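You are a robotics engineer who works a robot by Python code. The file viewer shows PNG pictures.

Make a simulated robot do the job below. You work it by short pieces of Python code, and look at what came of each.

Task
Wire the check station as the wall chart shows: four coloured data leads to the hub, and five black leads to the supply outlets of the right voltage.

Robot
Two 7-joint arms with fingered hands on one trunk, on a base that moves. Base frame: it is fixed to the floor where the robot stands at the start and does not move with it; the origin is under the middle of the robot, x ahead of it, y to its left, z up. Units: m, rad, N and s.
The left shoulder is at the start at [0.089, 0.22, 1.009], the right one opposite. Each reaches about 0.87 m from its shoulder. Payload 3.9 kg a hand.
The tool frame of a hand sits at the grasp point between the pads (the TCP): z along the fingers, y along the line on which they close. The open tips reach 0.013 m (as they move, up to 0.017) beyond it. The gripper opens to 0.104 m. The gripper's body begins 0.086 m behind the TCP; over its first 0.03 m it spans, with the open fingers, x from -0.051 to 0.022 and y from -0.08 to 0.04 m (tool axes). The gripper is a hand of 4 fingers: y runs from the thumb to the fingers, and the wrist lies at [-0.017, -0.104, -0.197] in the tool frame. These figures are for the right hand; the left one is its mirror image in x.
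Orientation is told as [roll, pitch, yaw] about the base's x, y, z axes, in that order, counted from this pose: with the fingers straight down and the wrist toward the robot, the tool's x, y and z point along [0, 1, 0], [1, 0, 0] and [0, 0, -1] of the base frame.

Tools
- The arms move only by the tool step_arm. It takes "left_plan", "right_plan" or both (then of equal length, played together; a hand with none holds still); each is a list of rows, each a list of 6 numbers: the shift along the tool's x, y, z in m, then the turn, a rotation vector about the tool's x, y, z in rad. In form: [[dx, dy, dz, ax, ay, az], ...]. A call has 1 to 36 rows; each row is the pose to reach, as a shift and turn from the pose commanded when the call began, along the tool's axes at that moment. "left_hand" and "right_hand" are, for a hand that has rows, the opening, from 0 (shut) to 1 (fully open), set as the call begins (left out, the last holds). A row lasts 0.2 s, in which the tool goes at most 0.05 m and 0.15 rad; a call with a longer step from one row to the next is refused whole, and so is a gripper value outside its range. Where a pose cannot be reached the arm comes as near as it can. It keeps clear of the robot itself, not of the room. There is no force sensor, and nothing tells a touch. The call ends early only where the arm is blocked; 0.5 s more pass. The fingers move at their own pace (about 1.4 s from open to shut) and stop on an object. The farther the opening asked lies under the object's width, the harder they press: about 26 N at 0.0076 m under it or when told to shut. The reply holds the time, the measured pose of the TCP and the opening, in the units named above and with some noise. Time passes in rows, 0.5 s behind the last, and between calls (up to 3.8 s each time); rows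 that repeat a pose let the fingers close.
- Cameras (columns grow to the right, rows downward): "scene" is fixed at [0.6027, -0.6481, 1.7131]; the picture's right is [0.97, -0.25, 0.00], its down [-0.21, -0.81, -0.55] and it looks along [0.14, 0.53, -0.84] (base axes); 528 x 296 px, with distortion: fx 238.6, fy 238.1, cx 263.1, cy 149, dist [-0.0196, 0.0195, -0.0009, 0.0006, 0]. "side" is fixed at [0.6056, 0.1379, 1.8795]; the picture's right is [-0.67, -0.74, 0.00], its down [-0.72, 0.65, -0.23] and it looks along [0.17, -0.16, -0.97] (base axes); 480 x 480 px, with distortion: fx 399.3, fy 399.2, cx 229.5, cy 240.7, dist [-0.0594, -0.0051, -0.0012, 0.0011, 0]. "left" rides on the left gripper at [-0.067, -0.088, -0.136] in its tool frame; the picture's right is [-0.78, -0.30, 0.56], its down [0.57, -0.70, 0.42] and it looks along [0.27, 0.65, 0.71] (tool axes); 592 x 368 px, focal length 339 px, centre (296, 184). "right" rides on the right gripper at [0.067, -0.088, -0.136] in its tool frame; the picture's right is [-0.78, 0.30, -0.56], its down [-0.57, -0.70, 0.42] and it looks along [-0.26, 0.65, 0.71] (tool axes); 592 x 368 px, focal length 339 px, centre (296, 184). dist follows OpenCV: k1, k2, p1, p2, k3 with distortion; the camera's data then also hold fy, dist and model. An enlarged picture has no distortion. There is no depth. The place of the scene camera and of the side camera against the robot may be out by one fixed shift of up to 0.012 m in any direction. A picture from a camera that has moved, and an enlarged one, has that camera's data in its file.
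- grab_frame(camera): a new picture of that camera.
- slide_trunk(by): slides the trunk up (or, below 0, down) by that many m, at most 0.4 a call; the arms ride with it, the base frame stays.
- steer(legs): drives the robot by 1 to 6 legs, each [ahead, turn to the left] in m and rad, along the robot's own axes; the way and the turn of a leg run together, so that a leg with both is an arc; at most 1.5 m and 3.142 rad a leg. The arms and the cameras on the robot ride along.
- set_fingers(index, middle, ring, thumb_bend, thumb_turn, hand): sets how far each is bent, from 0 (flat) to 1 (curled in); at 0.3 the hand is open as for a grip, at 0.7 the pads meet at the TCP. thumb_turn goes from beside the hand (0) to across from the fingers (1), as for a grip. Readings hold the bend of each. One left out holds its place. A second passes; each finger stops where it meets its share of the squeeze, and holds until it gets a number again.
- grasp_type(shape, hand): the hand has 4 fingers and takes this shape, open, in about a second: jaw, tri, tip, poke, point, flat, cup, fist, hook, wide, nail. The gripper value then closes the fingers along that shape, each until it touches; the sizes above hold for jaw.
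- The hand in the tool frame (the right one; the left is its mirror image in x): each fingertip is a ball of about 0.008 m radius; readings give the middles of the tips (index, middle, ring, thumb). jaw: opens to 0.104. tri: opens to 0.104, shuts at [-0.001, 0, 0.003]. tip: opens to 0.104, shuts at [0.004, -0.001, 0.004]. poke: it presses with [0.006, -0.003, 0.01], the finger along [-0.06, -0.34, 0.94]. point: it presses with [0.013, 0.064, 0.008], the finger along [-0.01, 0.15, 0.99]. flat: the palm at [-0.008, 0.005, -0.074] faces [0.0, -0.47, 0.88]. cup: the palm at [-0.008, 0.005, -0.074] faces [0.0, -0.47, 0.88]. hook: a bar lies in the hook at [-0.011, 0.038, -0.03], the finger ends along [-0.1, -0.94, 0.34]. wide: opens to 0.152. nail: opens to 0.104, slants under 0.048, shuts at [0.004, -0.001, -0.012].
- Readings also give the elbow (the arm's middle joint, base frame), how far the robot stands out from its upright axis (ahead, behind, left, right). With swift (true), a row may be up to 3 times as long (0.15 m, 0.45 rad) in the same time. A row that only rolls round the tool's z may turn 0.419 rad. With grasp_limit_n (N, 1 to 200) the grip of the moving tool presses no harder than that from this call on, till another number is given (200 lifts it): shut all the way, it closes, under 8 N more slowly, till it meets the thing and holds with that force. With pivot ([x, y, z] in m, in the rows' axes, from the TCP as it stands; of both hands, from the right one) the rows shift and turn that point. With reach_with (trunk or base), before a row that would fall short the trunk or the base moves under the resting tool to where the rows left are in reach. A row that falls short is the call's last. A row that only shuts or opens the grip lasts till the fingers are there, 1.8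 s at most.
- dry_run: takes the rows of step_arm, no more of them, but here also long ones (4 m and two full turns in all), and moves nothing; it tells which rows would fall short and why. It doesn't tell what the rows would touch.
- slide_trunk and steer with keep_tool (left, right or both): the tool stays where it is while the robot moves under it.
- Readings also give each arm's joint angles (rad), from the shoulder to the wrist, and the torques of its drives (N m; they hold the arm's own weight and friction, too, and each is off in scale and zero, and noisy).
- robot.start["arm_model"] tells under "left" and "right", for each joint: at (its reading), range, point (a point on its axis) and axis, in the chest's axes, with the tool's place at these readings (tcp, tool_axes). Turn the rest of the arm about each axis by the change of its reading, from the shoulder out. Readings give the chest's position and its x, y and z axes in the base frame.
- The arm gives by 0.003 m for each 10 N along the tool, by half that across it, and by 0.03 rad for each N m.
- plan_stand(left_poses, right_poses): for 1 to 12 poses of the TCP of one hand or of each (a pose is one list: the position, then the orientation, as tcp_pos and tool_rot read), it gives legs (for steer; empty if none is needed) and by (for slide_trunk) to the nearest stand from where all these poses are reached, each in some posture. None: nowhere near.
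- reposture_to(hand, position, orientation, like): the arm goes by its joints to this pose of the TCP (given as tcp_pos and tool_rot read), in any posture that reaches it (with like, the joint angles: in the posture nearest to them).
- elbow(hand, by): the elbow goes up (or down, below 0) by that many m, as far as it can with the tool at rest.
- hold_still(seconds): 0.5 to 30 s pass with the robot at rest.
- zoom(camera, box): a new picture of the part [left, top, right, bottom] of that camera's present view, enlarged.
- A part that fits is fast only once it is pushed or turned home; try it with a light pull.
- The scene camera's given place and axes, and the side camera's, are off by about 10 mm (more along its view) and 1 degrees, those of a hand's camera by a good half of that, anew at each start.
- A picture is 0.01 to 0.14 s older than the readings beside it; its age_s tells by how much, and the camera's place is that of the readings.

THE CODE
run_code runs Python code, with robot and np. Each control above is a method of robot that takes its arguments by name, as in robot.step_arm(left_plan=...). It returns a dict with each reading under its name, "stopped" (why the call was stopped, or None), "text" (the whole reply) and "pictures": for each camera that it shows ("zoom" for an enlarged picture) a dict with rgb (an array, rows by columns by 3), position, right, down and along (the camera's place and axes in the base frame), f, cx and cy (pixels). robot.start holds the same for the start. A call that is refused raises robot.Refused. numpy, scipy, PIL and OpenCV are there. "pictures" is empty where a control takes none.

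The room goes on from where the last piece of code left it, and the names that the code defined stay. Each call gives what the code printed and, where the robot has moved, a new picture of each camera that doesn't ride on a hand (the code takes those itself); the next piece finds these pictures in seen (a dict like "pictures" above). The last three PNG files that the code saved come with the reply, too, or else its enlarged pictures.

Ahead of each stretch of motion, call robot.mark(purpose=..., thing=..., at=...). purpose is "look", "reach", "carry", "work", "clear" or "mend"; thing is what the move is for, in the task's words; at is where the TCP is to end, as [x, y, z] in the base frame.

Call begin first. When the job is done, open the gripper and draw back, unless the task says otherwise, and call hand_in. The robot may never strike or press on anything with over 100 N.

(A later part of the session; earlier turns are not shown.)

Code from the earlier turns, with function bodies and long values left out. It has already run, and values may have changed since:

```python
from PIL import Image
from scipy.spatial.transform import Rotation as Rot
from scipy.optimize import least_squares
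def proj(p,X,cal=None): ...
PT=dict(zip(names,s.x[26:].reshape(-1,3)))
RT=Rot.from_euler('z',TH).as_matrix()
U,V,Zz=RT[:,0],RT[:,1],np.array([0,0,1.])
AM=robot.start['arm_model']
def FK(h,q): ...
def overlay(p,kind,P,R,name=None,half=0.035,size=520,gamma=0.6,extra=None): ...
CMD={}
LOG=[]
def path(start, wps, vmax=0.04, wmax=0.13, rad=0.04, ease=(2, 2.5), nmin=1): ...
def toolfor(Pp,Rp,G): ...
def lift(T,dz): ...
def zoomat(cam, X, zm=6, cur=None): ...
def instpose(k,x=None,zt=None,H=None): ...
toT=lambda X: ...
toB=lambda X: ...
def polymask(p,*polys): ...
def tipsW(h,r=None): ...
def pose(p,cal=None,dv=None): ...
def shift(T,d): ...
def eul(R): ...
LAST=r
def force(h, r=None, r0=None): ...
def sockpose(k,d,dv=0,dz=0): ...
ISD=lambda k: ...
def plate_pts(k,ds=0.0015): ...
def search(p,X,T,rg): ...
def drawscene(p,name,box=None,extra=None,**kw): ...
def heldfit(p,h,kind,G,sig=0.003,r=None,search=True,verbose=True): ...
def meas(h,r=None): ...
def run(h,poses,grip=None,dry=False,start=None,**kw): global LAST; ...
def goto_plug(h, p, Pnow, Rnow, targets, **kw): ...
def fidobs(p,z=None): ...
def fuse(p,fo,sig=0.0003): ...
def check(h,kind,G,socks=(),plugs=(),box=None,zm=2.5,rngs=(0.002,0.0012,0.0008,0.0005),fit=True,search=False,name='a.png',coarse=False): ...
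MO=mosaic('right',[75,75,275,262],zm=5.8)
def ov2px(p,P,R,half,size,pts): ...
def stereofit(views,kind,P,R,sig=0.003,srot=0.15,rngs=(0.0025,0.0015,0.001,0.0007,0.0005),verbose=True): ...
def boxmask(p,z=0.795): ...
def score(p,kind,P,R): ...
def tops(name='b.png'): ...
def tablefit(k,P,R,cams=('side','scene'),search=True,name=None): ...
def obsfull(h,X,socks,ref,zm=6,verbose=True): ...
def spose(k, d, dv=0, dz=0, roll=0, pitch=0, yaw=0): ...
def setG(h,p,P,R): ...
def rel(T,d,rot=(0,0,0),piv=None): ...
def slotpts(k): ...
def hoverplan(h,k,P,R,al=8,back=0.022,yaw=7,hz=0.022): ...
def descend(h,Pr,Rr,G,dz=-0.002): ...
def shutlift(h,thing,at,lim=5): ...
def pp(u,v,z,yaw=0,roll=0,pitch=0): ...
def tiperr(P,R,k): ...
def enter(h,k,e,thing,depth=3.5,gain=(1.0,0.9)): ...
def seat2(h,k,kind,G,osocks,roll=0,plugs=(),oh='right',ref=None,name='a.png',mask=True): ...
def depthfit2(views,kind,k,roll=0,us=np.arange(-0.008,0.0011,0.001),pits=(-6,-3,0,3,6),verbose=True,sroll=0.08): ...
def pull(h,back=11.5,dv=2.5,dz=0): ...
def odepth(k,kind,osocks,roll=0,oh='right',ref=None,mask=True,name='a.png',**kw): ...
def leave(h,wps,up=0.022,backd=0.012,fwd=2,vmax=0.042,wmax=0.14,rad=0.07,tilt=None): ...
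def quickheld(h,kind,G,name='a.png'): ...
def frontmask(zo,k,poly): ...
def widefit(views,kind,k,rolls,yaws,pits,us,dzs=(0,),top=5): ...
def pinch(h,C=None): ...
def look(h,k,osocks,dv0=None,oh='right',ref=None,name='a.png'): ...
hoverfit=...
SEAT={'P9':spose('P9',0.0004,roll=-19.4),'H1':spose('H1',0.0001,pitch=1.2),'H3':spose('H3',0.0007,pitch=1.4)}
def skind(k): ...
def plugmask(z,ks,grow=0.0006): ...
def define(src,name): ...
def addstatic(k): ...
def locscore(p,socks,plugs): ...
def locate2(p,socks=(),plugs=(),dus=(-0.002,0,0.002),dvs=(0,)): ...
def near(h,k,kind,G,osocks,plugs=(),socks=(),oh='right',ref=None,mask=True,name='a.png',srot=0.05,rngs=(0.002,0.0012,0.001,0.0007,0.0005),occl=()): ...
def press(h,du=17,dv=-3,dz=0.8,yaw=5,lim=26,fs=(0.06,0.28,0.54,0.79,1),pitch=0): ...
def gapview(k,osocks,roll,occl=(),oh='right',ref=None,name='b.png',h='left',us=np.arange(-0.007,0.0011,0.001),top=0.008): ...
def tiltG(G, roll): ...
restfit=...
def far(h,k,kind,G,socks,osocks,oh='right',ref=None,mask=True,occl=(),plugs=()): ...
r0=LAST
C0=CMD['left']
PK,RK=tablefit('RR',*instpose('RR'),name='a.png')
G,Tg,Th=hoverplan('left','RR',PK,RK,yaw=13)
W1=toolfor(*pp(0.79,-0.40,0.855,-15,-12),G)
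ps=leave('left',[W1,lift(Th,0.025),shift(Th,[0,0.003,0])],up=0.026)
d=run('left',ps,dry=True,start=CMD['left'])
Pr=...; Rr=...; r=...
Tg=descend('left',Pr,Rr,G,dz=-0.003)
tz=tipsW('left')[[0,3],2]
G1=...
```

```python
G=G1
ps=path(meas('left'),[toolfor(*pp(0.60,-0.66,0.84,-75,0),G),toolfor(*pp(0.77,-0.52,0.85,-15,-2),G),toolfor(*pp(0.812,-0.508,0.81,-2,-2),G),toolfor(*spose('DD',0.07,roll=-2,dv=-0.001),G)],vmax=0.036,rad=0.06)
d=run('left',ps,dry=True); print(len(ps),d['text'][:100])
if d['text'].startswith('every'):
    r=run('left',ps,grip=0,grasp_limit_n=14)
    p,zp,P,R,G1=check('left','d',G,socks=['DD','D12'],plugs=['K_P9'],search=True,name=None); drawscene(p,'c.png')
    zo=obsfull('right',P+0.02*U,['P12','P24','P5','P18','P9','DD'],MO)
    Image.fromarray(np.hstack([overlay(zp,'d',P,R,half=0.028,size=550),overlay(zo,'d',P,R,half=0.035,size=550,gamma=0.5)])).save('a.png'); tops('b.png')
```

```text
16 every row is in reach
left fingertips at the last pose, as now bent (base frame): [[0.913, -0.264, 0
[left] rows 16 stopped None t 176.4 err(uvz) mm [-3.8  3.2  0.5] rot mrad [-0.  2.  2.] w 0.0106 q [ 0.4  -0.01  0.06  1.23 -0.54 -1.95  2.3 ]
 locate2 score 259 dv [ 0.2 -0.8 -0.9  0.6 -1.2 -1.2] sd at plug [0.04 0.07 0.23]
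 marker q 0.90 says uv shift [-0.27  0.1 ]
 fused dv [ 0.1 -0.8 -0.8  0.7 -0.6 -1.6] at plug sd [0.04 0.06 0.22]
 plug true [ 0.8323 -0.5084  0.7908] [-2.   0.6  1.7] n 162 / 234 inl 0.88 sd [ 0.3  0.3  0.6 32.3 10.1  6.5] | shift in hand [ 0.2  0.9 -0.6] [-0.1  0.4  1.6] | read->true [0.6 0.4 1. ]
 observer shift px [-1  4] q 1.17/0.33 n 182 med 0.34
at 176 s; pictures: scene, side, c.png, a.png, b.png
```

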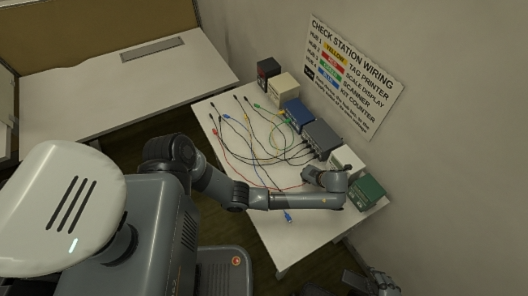

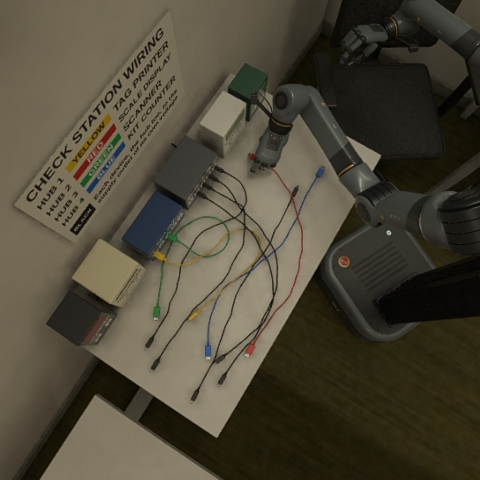

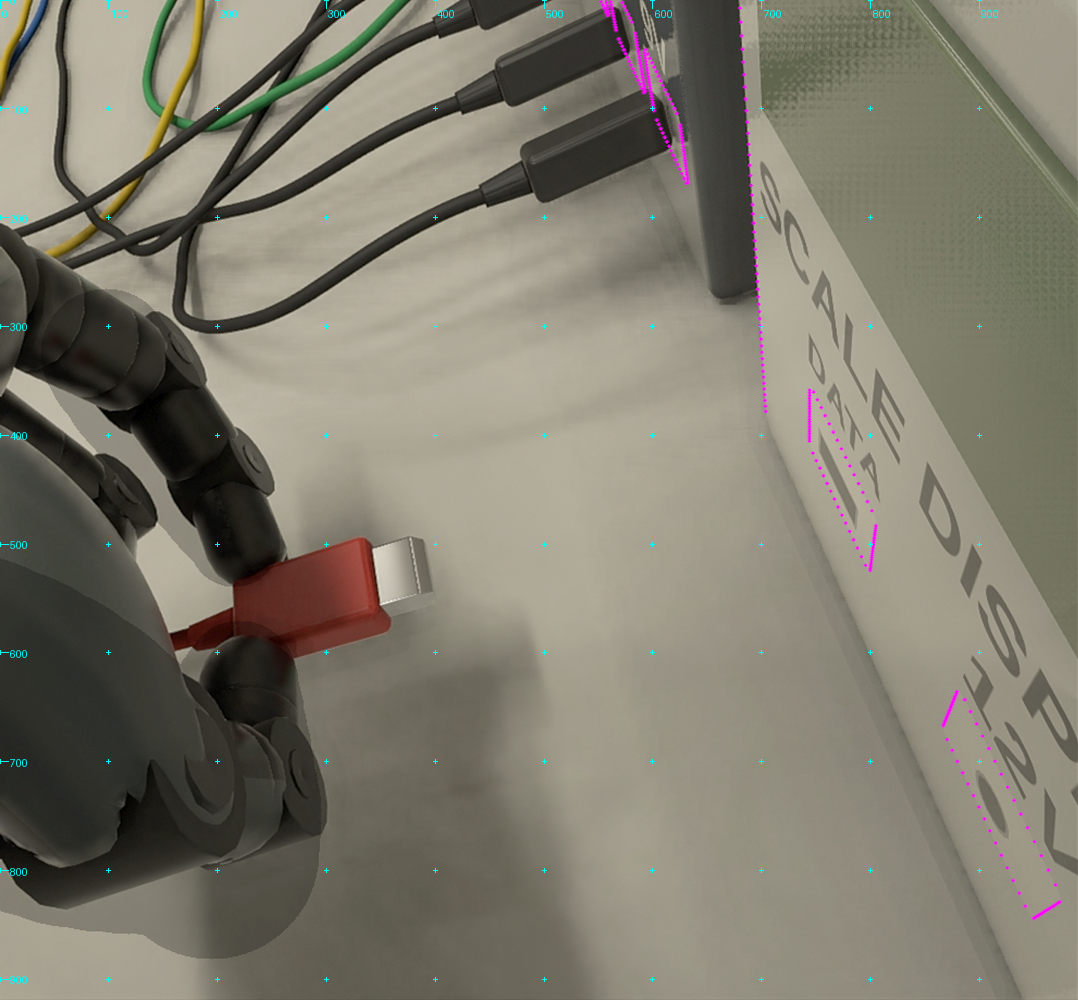

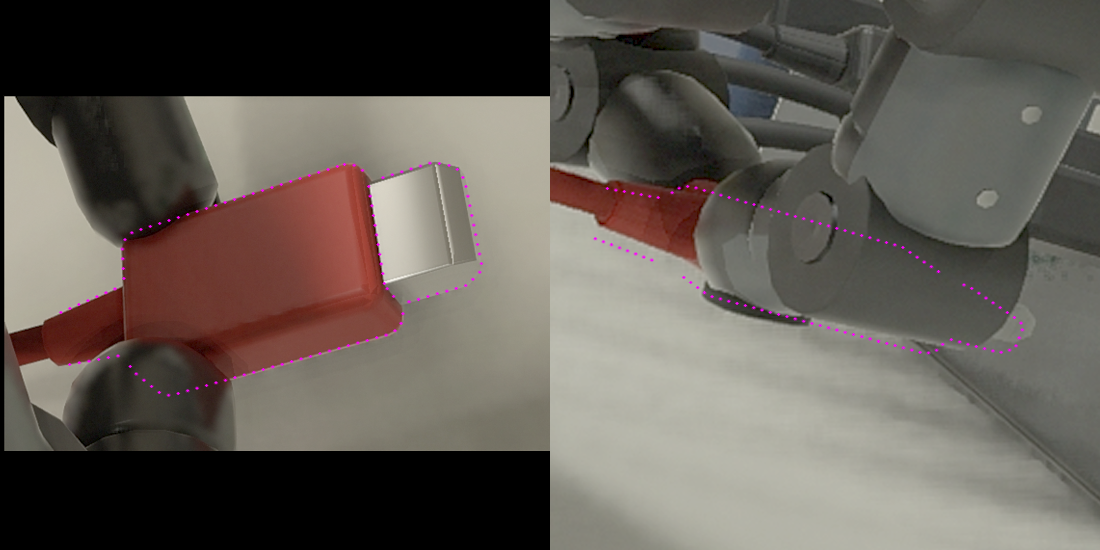

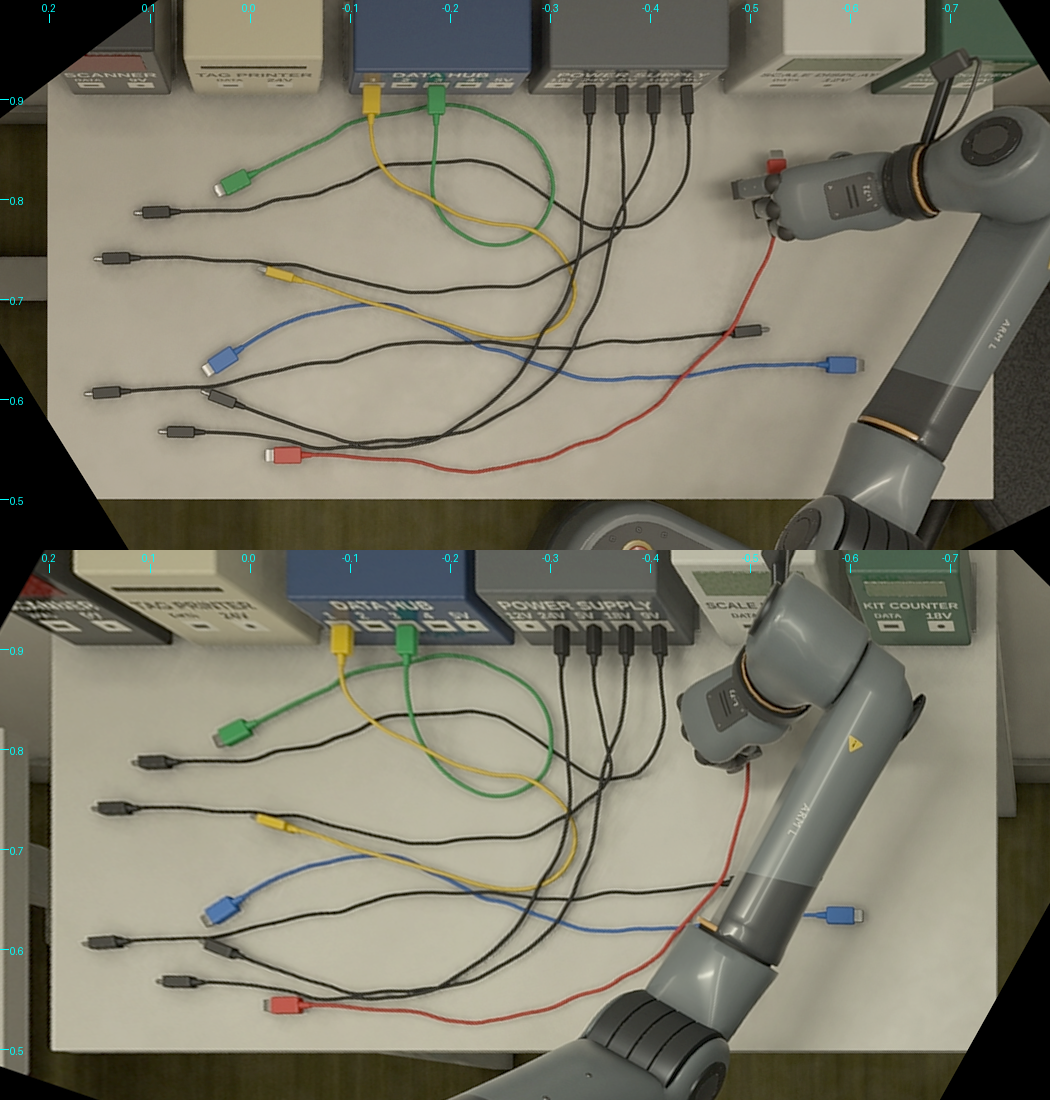

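```python
print(np.round(AM['left']['range'],2))
_pp0=globals().get('_pp0',plate_pts)
def plate_pts(k,ds=0.0015):
    X,T=_pp0(k,ds)
    if k in SEAT or k in BUSY: return X,T
    c=toT(PT[k])
    if ISD(k):
        a=[([0,y,z],[0,1,0]) for y in np.linspace(-.0057,.0057,13) for z in(-.0028,.0028)]+[([0,y,z],[0,0,1]) for y in(-.00665,.00665) for z in np.linspace(-.002,.002,7)]
    else: a=[([0,.00335*np.cos(x),.00335*np.sin(x)],[0,-np.sin(x),np.cos(x)]) for x in np.linspace(0,2*np.pi,28,endpoint=False)]
    return np.vstack([X,c+np.array([q[0] for q in a])]),np.vstack([T,np.array([q[1] for q in a],float)])
BUSY=set()
locate2(p,['DD','D12'],['K_P9','K_P18']); fuse(p,fidobs(p)); drawscene(p,'c.png',box=[400,250,990,900]); zp['dv']=p['dv']
P,R,G1=heldfit(zp,'left','d',G)
zo=obsfull('right',P+0.045*U,['P24','P5','P18','P9','DD'],MO); drawscene(zo,'b.png')
zs=zoomat('side',P)
Image.fromarray(np.hstack([overlay(zo,'d',P,R,half=0.035,size=550,gamma=0.5),overlay(zs,'d',P,R,half=0.035,size=550,gamma=0.6)])).save('a.png')
```

```text
[[-1.15  2.97]
 [-0.4   2.57]
 [-2.57  2.57]
 [ 0.03  2.51]
 [-2.86  2.86]
 [-2.01  2.01]
 [-3.    3.  ]]
 locate2 score 320 dv [ 0.1 -1.4 -0.6 -3.   0.3 -0.3] sd at plug [0.04 0.06 0.23]
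 marker q 0.89 says uv shift [-0.42 -0.42]
 fused dv [ 0.1 -1.2 -0.5 -2.4  0.6 -1.2] at plug sd [0.04 0.06 0.22]
 plug true [ 0.8317 -0.5076  0.789 ] [3.5 1.1 2. ] n 164 / 237 inl 0.87 sd [ 0.2  0.2  0.4 38.3 10.6  5.8] | shift in hand [-0.4  1.8 -2.1] [5.6 1.  1.7] | read->true [0.6 0.4 0.7]
 observer shift px [0 4] q 1.62/0.35 n 198 med 0.29
at 176 s; pictures: c.png, b.png, a.png
```

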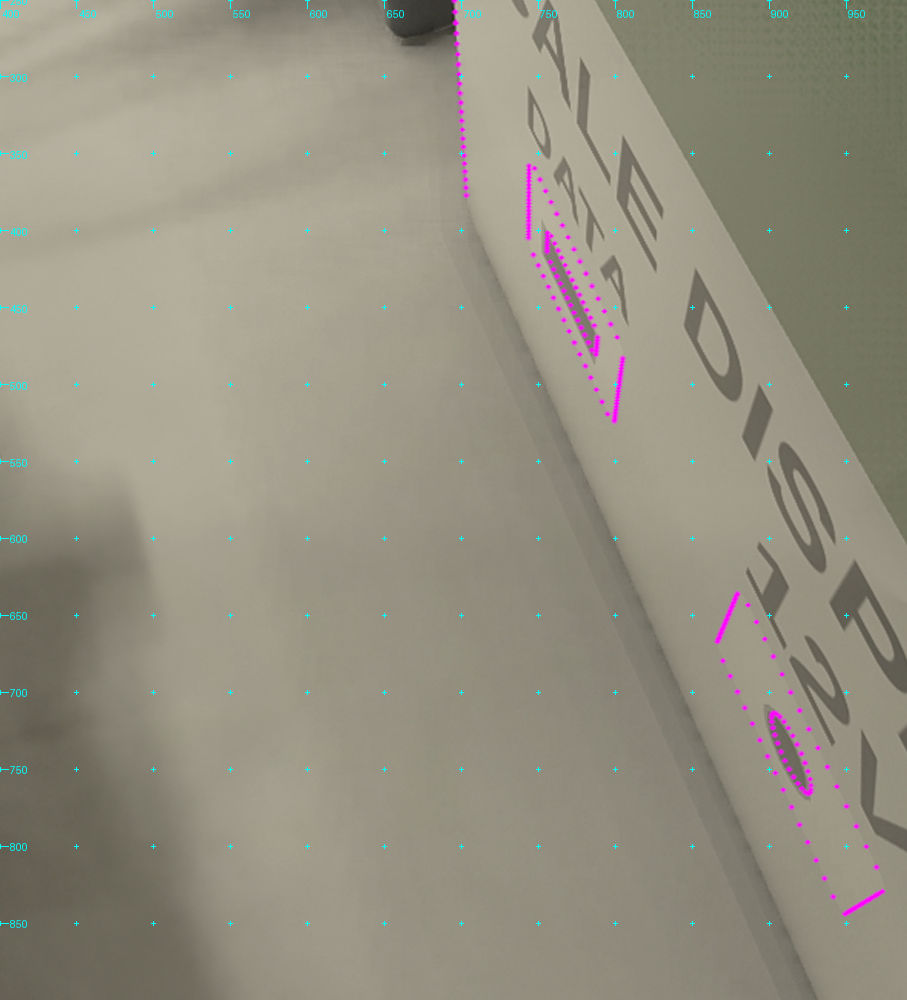

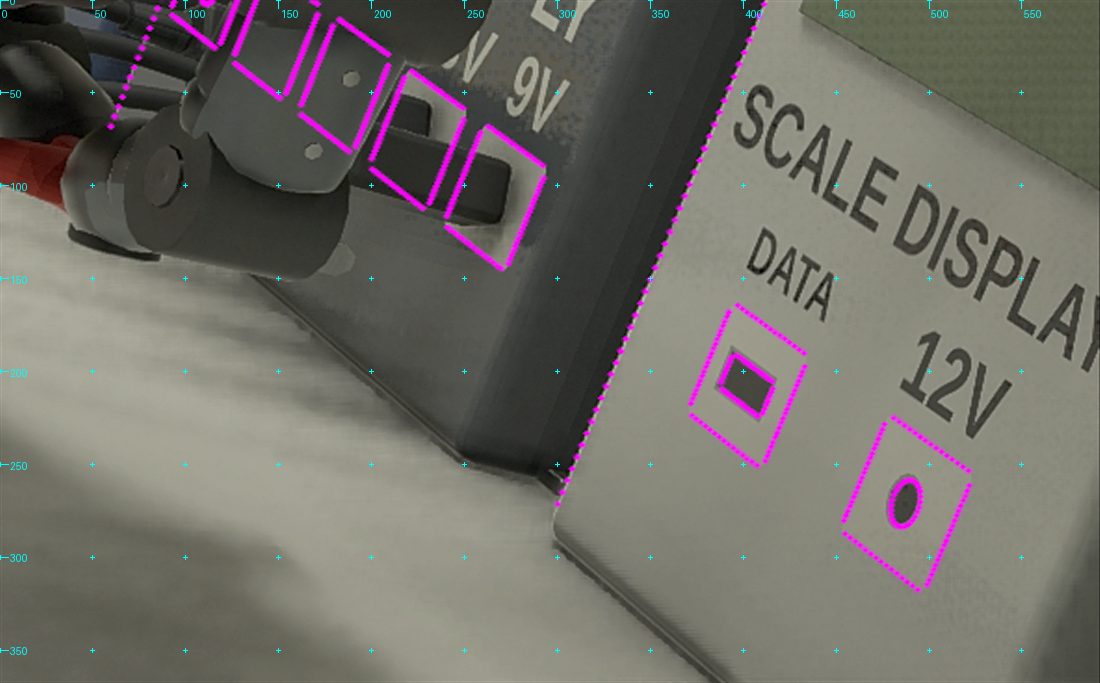

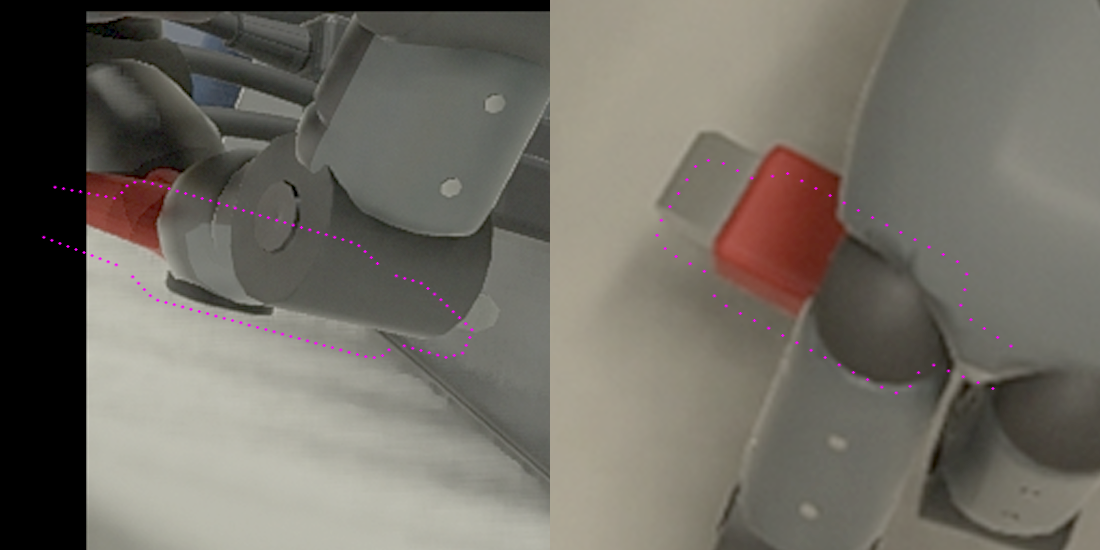

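```python
def multifit(views,kind,P,R,o,deps=(-0.001,0.001,0.002,0.003,0.004),rolls=(-10,-5,0,5),pits=(-2,0,2),top=4,srot=0.1):
    res=[]; d=(o-P)/np.linalg.norm(o-P)
    for e in deps:
        for ro in rolls:
            for pi in pits:
                Ri=R@Rot.from_euler('xy',[ro,pi],degrees=True).as_matrix(); Pi=P-0.012*R[:,0]+d*e+0.012*Ri[:,0]; res.append((sum(score(v,kind,Pi,Ri) for v in views),Pi,Ri))
    res.sort(key=lambda a:-a[0]); best=None
    for _,Pi,Ri in res[:top]:
        Pn,Rn=stereofit(views,kind,Pi,Ri,srot=srot,rngs=(0.0012,0.0008,0.0006,0.0005),verbose=False); s=sum(score(v,kind,Pn,Rn) for v in views)
        print('  cand',toT(Pn),eul(Rn),'score %.2f'%s)
        if best is None or s>best[0]: best=(s,Pn,Rn)
    return best[1],best[2]
zo=obsfull('right',P+0.03*U,['P24','P5','P18','P9','DD'],MO)
ov=overlay(zo,'d',P,R,half=0.035,size=550)
polymask(zo,ov2px(zo,P,R,0.035,550,[(150,320),(153,215),(175,170),(300,100),(500,100),(492,285),(462,333),(420,345),(270,322)]))
polymask(zs,ov2px(zs,P,R,0.035,550,[(245,320),(290,225),(290,150),(340,0),(550,0),(550,550),(150,550)]))
Ps,Rs=multifit([zp,zo,zs],'d',P,R,pose(zp)[0]); print(tiperr(Ps,Rs,'DD'))
Image.fromarray(np.hstack([overlay(z,'d',Ps,Rs,half=0.03,size=500,gamma=0.55) for z in (zp,zo,zs)])).save('a.png')
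```

```text
observer shift px [-1  4] q 1.58/0.34 n 198 med 0.27
  cand [ 0.8329 -0.5092  0.7922] [-5.8  0.9  1.8] score 5.74
  cand [ 0.8329 -0.5092  0.7922] [-5.7  0.8  1.8] score 5.81
  cand [ 0.8329 -0.5092  0.7922] [-5.8  0.9  1.8] score 5.78
  cand [ 0.8329 -0.5093  0.7922] [-5.7  0.8  1.8] score 5.86
[-63.4   2.9   2.1]
at 176 s; pictures: a.png
```

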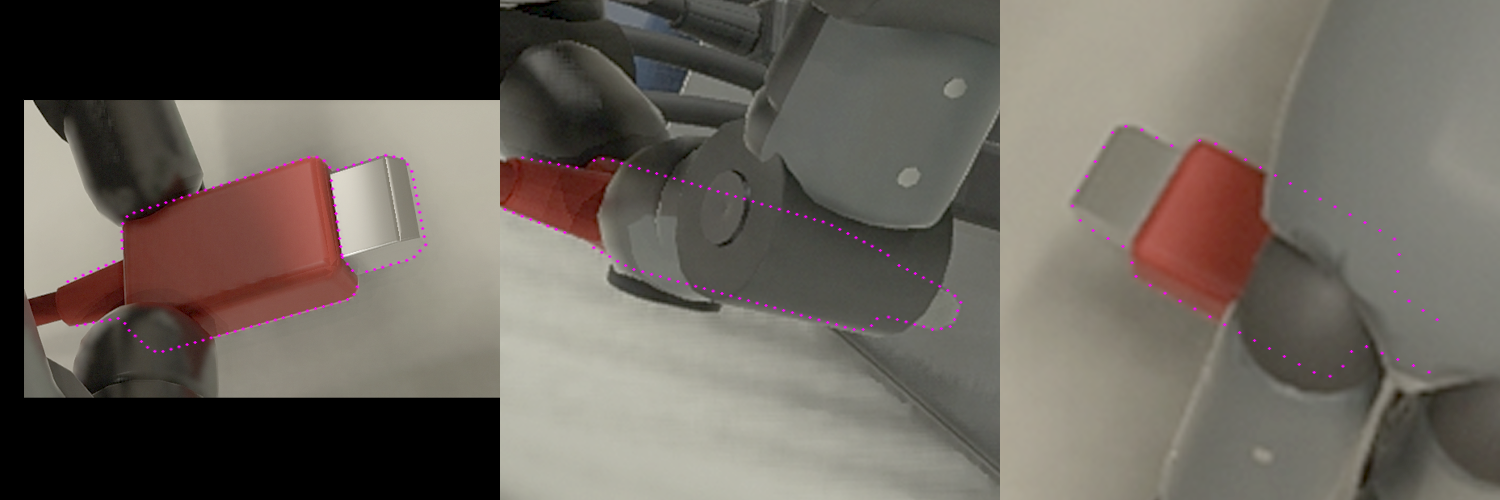

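```python
G=setG('left',p,Ps,Rs); print(G[0])
tg=goto_plug('left',p,Ps,Rs,[spose('DD',0.04,roll=-2),spose('DD',0.013,roll=-2),spose('DD',-0.01,roll=-2,yaw=5)])
d=run('left',path(meas('left'),tg,vmax=0.018,ease=(1.5,3)),dry=True); print(d['text'][:400])
if d['text'].startswith('every'):
    r=run('left',path(meas('left'),tg[:2],vmax=0.018,ease=(1.5,3)))
    p,zp,P,R,_=check('left','d',G,socks=['DD','D12'],plugs=['K_P9','K_P18'],fit=False,name=None); boxmask(zp); drawscene(p,'b.png')
    zo=obsfull('right',PT['DD']-0.015*U,['DD','D12'],MO); zs=zoomat('side',P); print(tiperr(P,R,'DD'))
    Image.fromarray(np.hstack([overlay(z,'d',P,R,half=0.03,size=500,gamma=0.55,extra=slotpts('DD')) for z in (zp,zo,zs)])).save('a.png')
```

```text
[-0.026  -0.0093 -0.0043]
every row is in reach
left fingertips at the last pose, as now bent (base frame): [[0.993, -0.248, 0.793], [0.98, -0.274, 0.834], [0.965, -0.287, 0.838], [1.002, -0.275, 0.793]]
[left] rows 6 stopped None t 178.1 err(uvz) mm [ 1.  -0.  -0.1] rot mrad [-3.  0.  1.] w 0.0106 q [ 0.61  0.08  0.07  0.88 -0.5  -1.83  2.36]
 locate2 score 17 dv [ 0.7 -0.9  0.6 -0.3  0.9 -0.9] sd at plug [0.79 1.27 1.  ]
 marker q 0.91 says uv shift [ 0.03 -2.02]
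 fused dv [ 0.9  0.5 -0.5 -1.   0.3 -1.3] at plug sd [0.42 0.48 0.35]
 plug (held as before) [ 0.8936 -0.5132  0.7887] [-2.1  0.   0. ]
 observer shift px [-1  3] q 0.96/0.16 n 135 med 0.40
[-2.7 -1.3 -1.2]
at 178 s; pictures: scene, side, b.png, a.png
```

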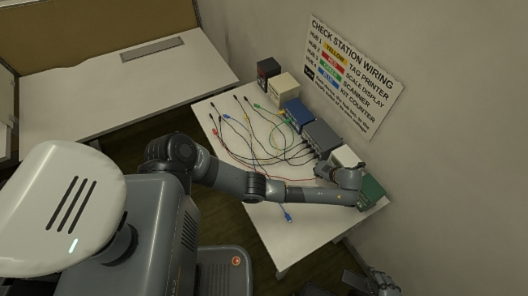

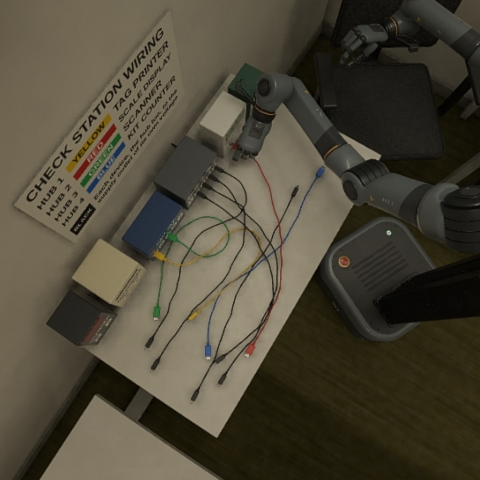

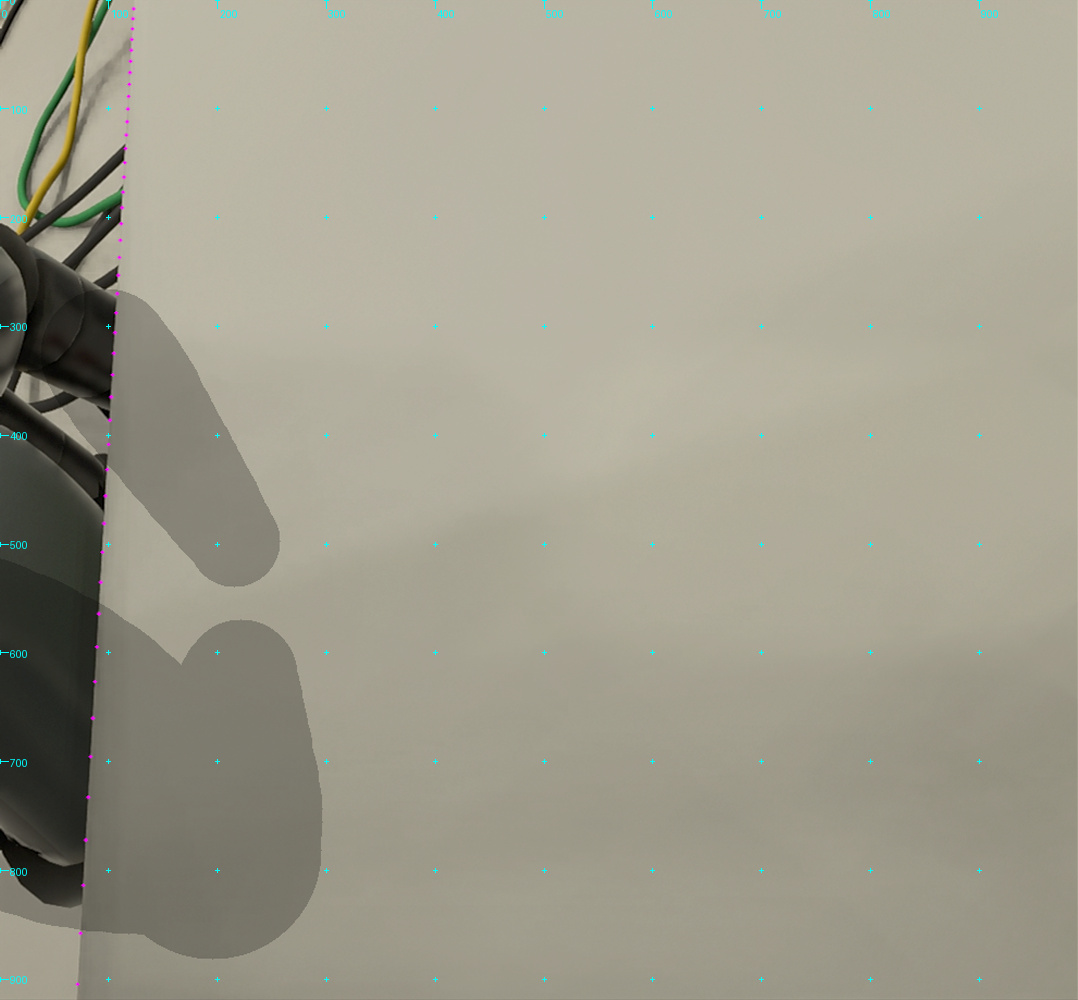

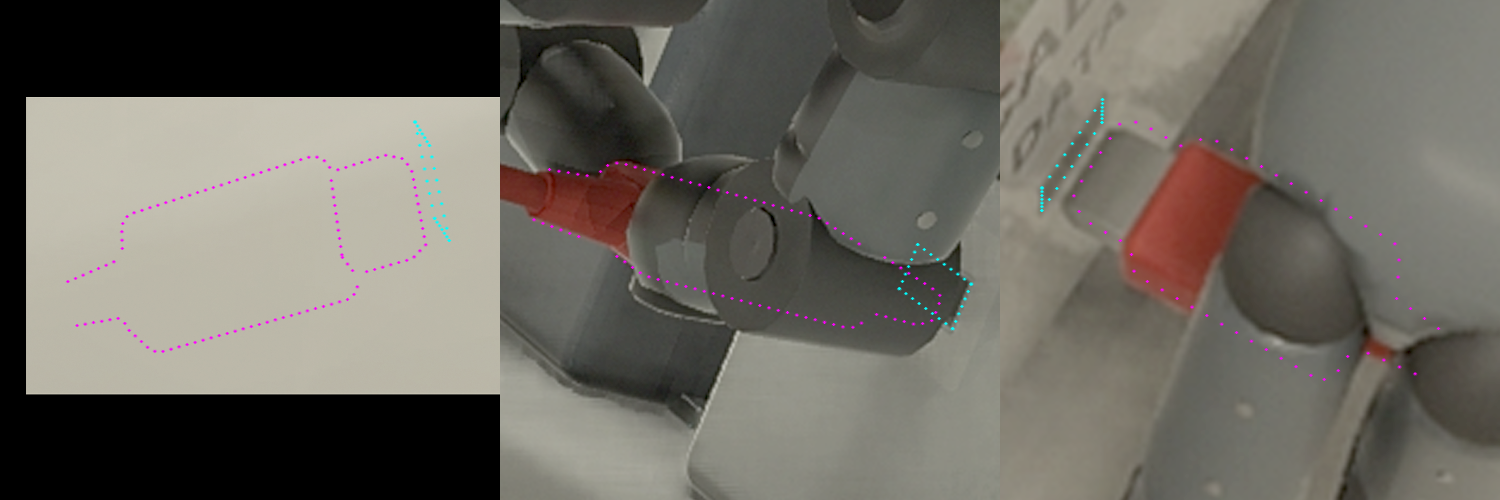

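```python
zo=obsfull('right',PT['DD']-0.012*U,['D12'],MO); drawscene(zo,'b.png')
polymask(zo,ov2px(zo,P,R,0.03,500,[(135,330),(122,240),(135,185),(170,155),(300,100),(500,100),(500,400),(200,400)]))
zs=zoomat('side',P); polymask(zs,ov2px(zs,P,R,0.03,500,[(185,320),(222,230),(255,165),(280,0),(500,0),(500,500),(100,500)]))
def sidefix(zs,k,verbose=True):
    # shift the fixed camera's picture so that the socket's outline falls on its image
    X,T=plate_pts(k); X,T=X[-(40 if ISD(k) else 28):],T[-(40 if ISD(k) else 28):]; e,n,ok,sc=search(zs,X,T,0.0008); r=((e-proj(zs,toB(X)))*n).sum(1)[ok]
    d=np.linalg.lstsq(n[ok],r,rcond=None)[0]; print(' slot offset px',np.round(d,2),'n',ok.sum(),'px/mm %.1f'%(np.mean(sc)/1e3)); return d
sidefix(zs,'DD')
for sr in(0.015,0.04):
    Ps,Rs=stereofit([zo,zs],'d',P+0.001*V,R,srot=sr,sig=0.003,rngs=(0.002,0.0012,0.0008,0.0006)); print(tiperr(Ps,Rs,'DD'))
Image.fromarray(np.hstack([overlay(z,'d',Ps,Rs,half=0.03,size=550,gamma=0.55,extra=slotpts('DD')) for z in (zo,zs)])).save('a.png')
```

```text
observer shift px [-1  3] q 1.53/0.14 n 91 med 0.34
 slot offset px [-0.17  0.08] n 32 px/mm 2.0
 stereo [ 0.8943 -0.512   0.7886] [-1.7  0.2  0.7] tip [ 0.9033 -0.5119  0.7886] n 76 inl 0.99 sd [ 0.2  0.2  0.3 13.6  9.2 12. ]
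[-2.   0.  -1.4]
 stereo [ 0.8943 -0.512   0.7885] [-0.7  0.5  1.5] tip [ 0.9033 -0.5117  0.7884] n 73 inl 1.00 sd [ 0.2  0.2  0.4 25.2 12.  18.2]
[-2.   0.2 -1.5]
at 178 s; pictures: b.png, a.png
```

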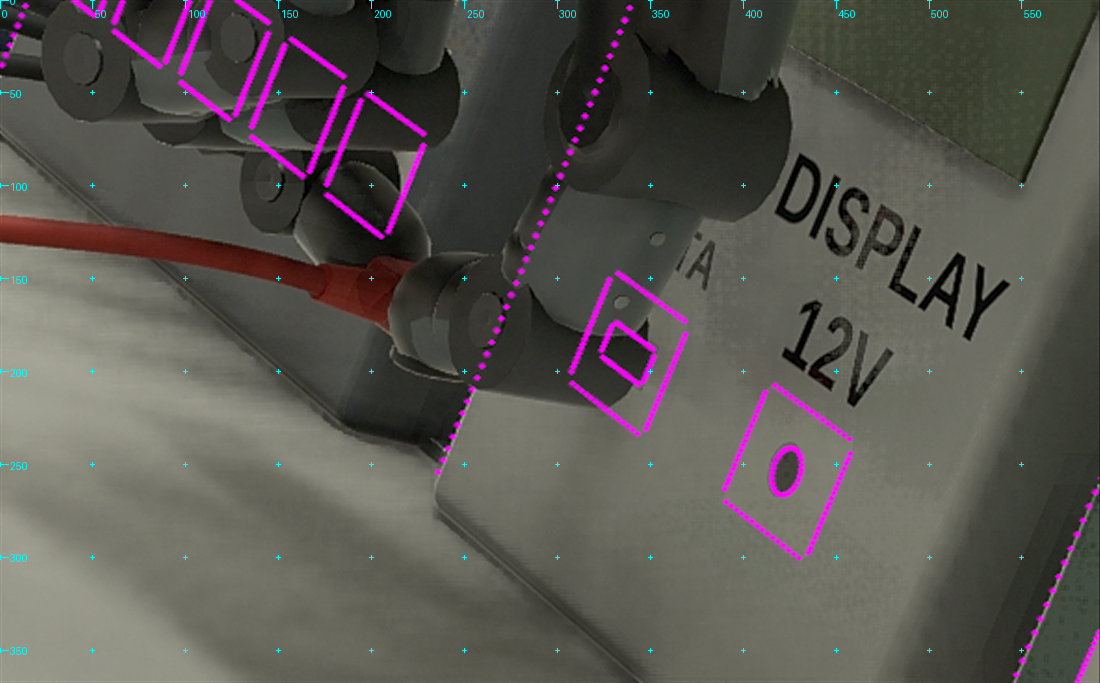

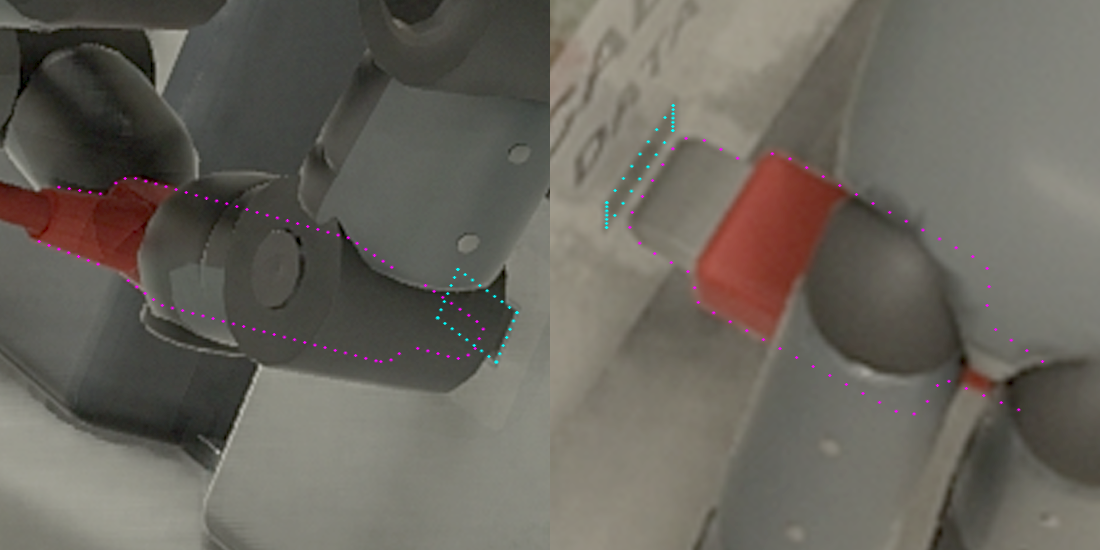

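```python
r0=LAST; T0=meas('left')
r=enter('left','DD',np.array([-2.0,0.1,-1.4]),'red data lead into the scale display',gain=(1,0.9),depth=4); print(force('left',r,r0))
OPOLY=[(135,330),(122,240),(135,185),(170,155),(300,100),(500,100),(500,400),(200,400)]; SPOLY=[(185,320),(222,230),(255,165),(280,0),(500,0),(500,500),(100,500)]
def so_fit(k,kind,P,R,osocks,opoly,spoly,sr=0.03,name='a.png',dus=(-0.003,-0.002,-0.001,0,0.001),oh='right',ref=None,occl=()):
    zo=obsfull(oh,PT[k]-0.012*U,osocks,ref or MO,verbose=False); zs=zoomat('side',P)
    polymask(zo,ov2px(zo,P,R,0.03,500,opoly)); polymask(zs,ov2px(zs,P,R,0.03,500,spoly)); plugmask(zo,occl)
    c=sorted([(score(zo,kind,P+U*a+V*b+Zz*e,R)+score(zs,kind,P+U*a+V*b+Zz*e,R),a,b,e) for a in dus for b in(-0.001,0,0.001) for e in(-0.001,0,0.001)])[-1]
    Ps,Rs=stereofit([zo,zs],kind,P+U*c[1]+V*c[2]+Zz*c[3],R,srot=sr,sig=0.002,rngs=(0.0015,0.001,0.0008,0.0006)); print(' TIP',tiperr(Ps,Rs,k),'by hand',tiperr(P,R,k))
    Image.fromarray(np.hstack([overlay(z,kind,Ps,Rs,half=0.03,size=550,gamma=0.55,extra=slotpts(k)) for z in (zo,zs)])).save(name); return zo,zs,Ps,Rs
def moved(h,T0,P,R):
    T1=meas(h); Rr=T1[1]@T0[1].T; return T1[0]+Rr@(P-T0[0]),Rr@R
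zo,zs,Ps,Rs=so_fit('DD','d',*moved('left',T0,Ps,Rs),['D12'],OPOLY,SPOLY)
```

```text
[left] rows 4 stopped None t 179.3 err(uvz) mm [-0.1 -1.6  0.4] rot mrad [-5. -2.  4.] w 0.0107 q [ 0.64  0.08  0.07  0.84 -0.49 -1.82  2.36]
[ 1.9 -0.8  0.4]
 stereo [ 0.8986 -0.5125  0.7897] [-0.3  1.1  1.7] tip [ 0.9076 -0.5123  0.7896] n 65 inl 1.00 sd [ 0.2  0.2  0.3 18.9 11.4 16.7]
 TIP [ 2.3 -0.4 -0.4] by hand [ 2.9 -1.4  0.2]
at 179 s; pictures: scene, side, a.png
```

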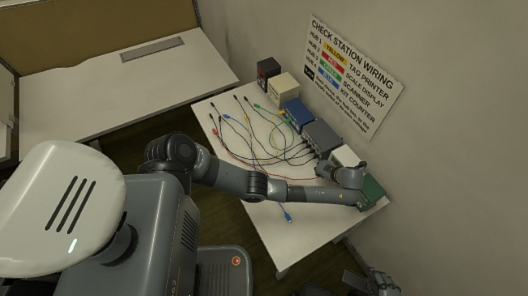

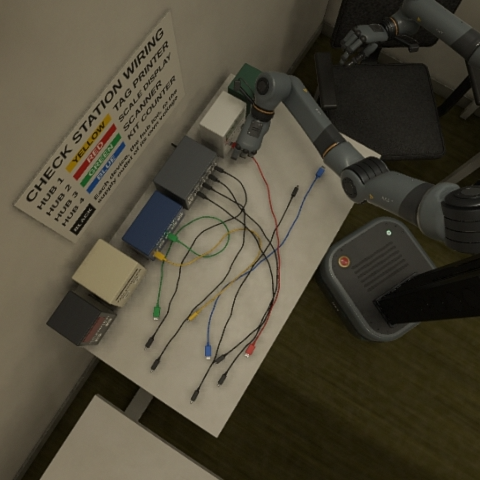

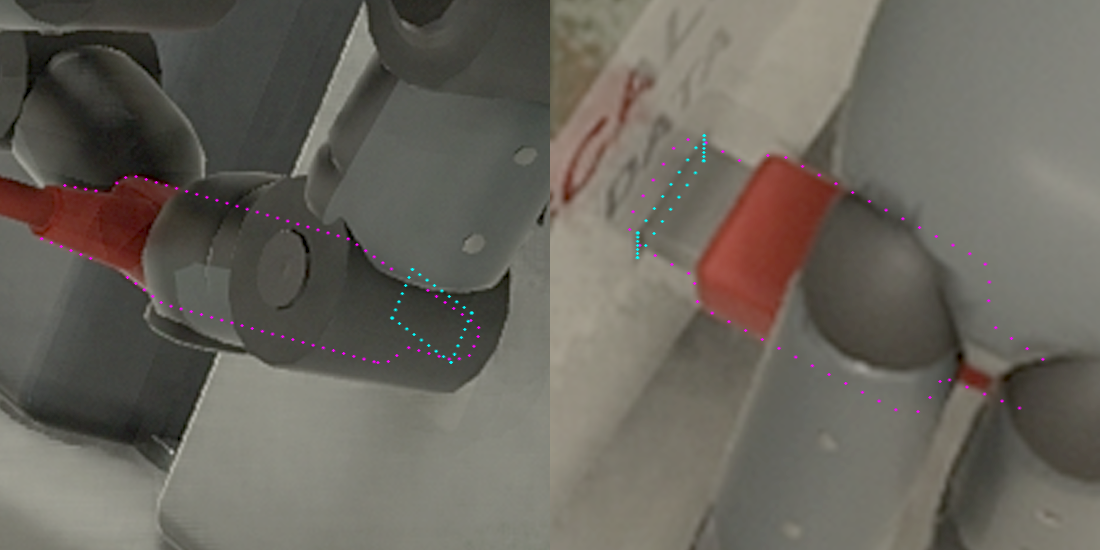

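```python
L=[r_ for r_ in LOG if 'tool' in r_]
ev={}
for i,r_ in enumerate(LOG):
    ev[round(r_['clock'],1)]=r_
# (t before, t after, err before, err after) as printed
E=[(72.4,73.7,[0.8,0.2,0.5],[-4.6,2.3,1.0]),(72.4,74.8,[0.8,0.2,0.5],[-6.8,3.9,0.4]),(92.0,93.3,[1.8,-1,-0.6],[-4.5,2.7,1.4]),(93.3,94.6,[-4.5,2.7,1.4],[5.7,-0.5,2.0]),
   (109.7,111.0,[-1.2,-0.6,-0.5],[-5.2,1.7,-3.2]),(111.0,112.1,[-5.2,1.7,-3.2],[1,-1.4,-0.7]),(127.0,128.5,[-1.6,0.3,0.5],[-10.2,1.8,-2.3]),(129.6,131.1,[-7.2,2.4,-1.4],[2.5,-1.6,-0.2]),
   (144.8,146.1,[-1.2,-4,0.1],[-8.6,-0.8,0.6]),(146.1,147.2,[-8.6,-0.8,0.6],[4.2,-4.1,0.7]),(161.5,162.8,[-2.8,-1.7,-3.1],[-7.3,0.5,-3.5]),(162.8,164.1,[-7.3,0.5,-3.5],[0.2,-2.2,-0.3])]
def jac(h,r):
    p_,R_,ax,pt=FK(h,r[h+'_joint angles']); return RT.T@np.array(r['chest axes']).T@np.cross(ax,p_-pt).T
A=[];b=[]
for t0,t1,e0,e1 in E:
    J=jac('left',ev[t1]); dt=np.array(ev[t1]['left_joint torques'])-np.array(ev[t0]['left_joint torques']); A.append(-J*dt); b.append((np.array(e1)-e0)*1e-3)
A=np.vstack(A); b=np.concatenate(b); c0=np.array([1,1,1.3,1.3,4,4,4])*1e-3
s=least_squares(lambda x:np.r_[(A@(c0*np.exp(x))-b)/0.0012,x/0.7],np.zeros(7)); CJ=c0*np.exp(s.x); print('stiffness',np.round(1/CJ),'rms mm',np.std(A@CJ-b)*1e3)
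def give(h,r=None,F=(15,0,0)):
    J=jac(h,r or LAST); return np.round(-(J*CJ)@J.T@np.array(F)*1e3,1)
for t in(73.7,111.0,146.1,162.8): print(t,give('left',ev[t]))
print('now',give('left'))
```

```text
stiffness [5225. 1916.  997. 2182.  341.  119.  254.] rms mm 1.3257801878000823
73.7 [-7.   2.1 -1.4]
111.0 [-6.1  1.4 -1.8]
146.1 [-6.6  1.4 -2. ]
162.8 [-6.6  1.6 -2.1]
now [-6.5  1.3 -1.1]
at 179 s; pictures: none, as the robot has not moved
```

```python
T0=meas('left')
press('left',du=16.5,dv=-1.8,dz=0.8,yaw=4)
zo,zs,Pn,Rn=so_fit('DD','d',*sockpose('DD',0.001),['D12'],[(150,330),(140,240),(150,185),(185,155),(300,100),(500,100),(500,400),(200,400)],[(170,320),(200,230),(235,165),(260,0),(500,0),(500,500),(100,500)],dus=(-0.004,-0.003,-0.002,-0.001,0,0.001))
```

```text
[left] rows 5 stopped None t 180.7 err(uvz) mm [-5.2  1.1 -1.1] rot mrad [-0.  5.  3.] w 0.0102 q [ 0.75  0.11  0.09  0.66 -0.45 -1.8   2.44]
 F [13.5 -2.8  0.2] tips [[ 0.8843 -0.4973  0.7951]
 [ 0.8815 -0.5247  0.7949]]
 stereo [ 0.9051 -0.5121  0.7902] [-1.2  1.4 -0.2] tip [ 0.9141 -0.5122  0.7899] n 64 inl 0.97 sd [ 0.2  0.2  0.3 20.8 10.8 19.3]
 TIP [ 8.8 -0.2 -0. ] by hand [ 8. -0.  0.]
at 181 s; pictures: scene, side, a.png
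```

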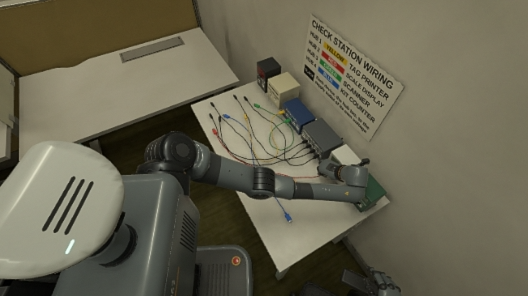

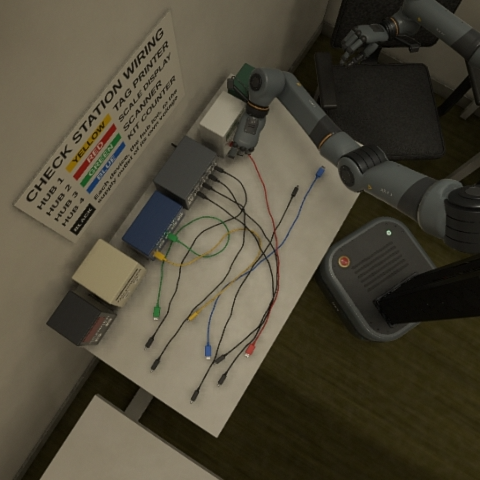

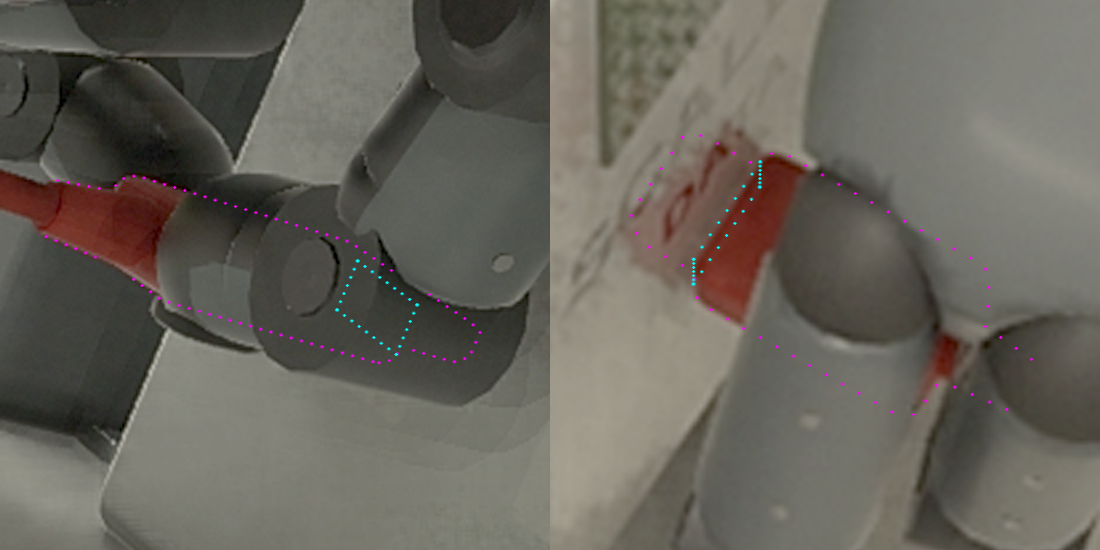

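```python
def finish(h,extra=2,back=10,dv=2.0,dz=-0.6):
    C0=CMD[h]; r=run(h,[rel(C0,[extra,-0.12*extra*np.sign(dv),0]),rel(C0,[-0.2*back,0.2*dv,0]),rel(C0,[-0.7*back,0.75*dv,0.7*dz]),rel(C0,[-back,dv,dz])],start=C0); print(' F',force(h,r,r0)); return r
finish('left',back=9.5,dv=1.8)
zo,zs,Pn,Rn=so_fit('DD','d',*sockpose('DD',0.0003),['D12'],[(150,330),(140,240),(150,185),(185,155),(300,100),(500,100),(500,400),(200,400)],[(170,320),(200,230),(235,165),(260,0),(500,0),(500,500),(100,500)],dus=(-0.002,-0.001,0,0.001))
PK,RK=tablefit('K3R',*instpose('K3R'),name='b.png')
tops('c.png')
```

```text
[left] rows 4 stopped None t 181.9 err(uvz) mm [ 2.8 -1.2  0.5] rot mrad [-1.  1. -5.] w 0.0100 q [ 0.71  0.1   0.09  0.73 -0.46 -1.81  2.42]
 F [-0.8 -0.5  3. ]
 stereo [ 0.9053 -0.5123  0.79  ] [-2.   1.   0.2] tip [ 0.9143 -0.5123  0.7899] n 58 inl 0.98 sd [ 0.2  0.2  0.3 20.  11.3 19.4]
 TIP [ 9.1 -0.4 -0.1] by hand [ 8.7 -0.   0. ]
K3R on table [ 0.6701 -0.5093  0.7556] [  0.1   0.  -84.4] 87 / 167 inl 1.00
at 182 s; pictures: scene, side, a.png, b.png, c.png
```

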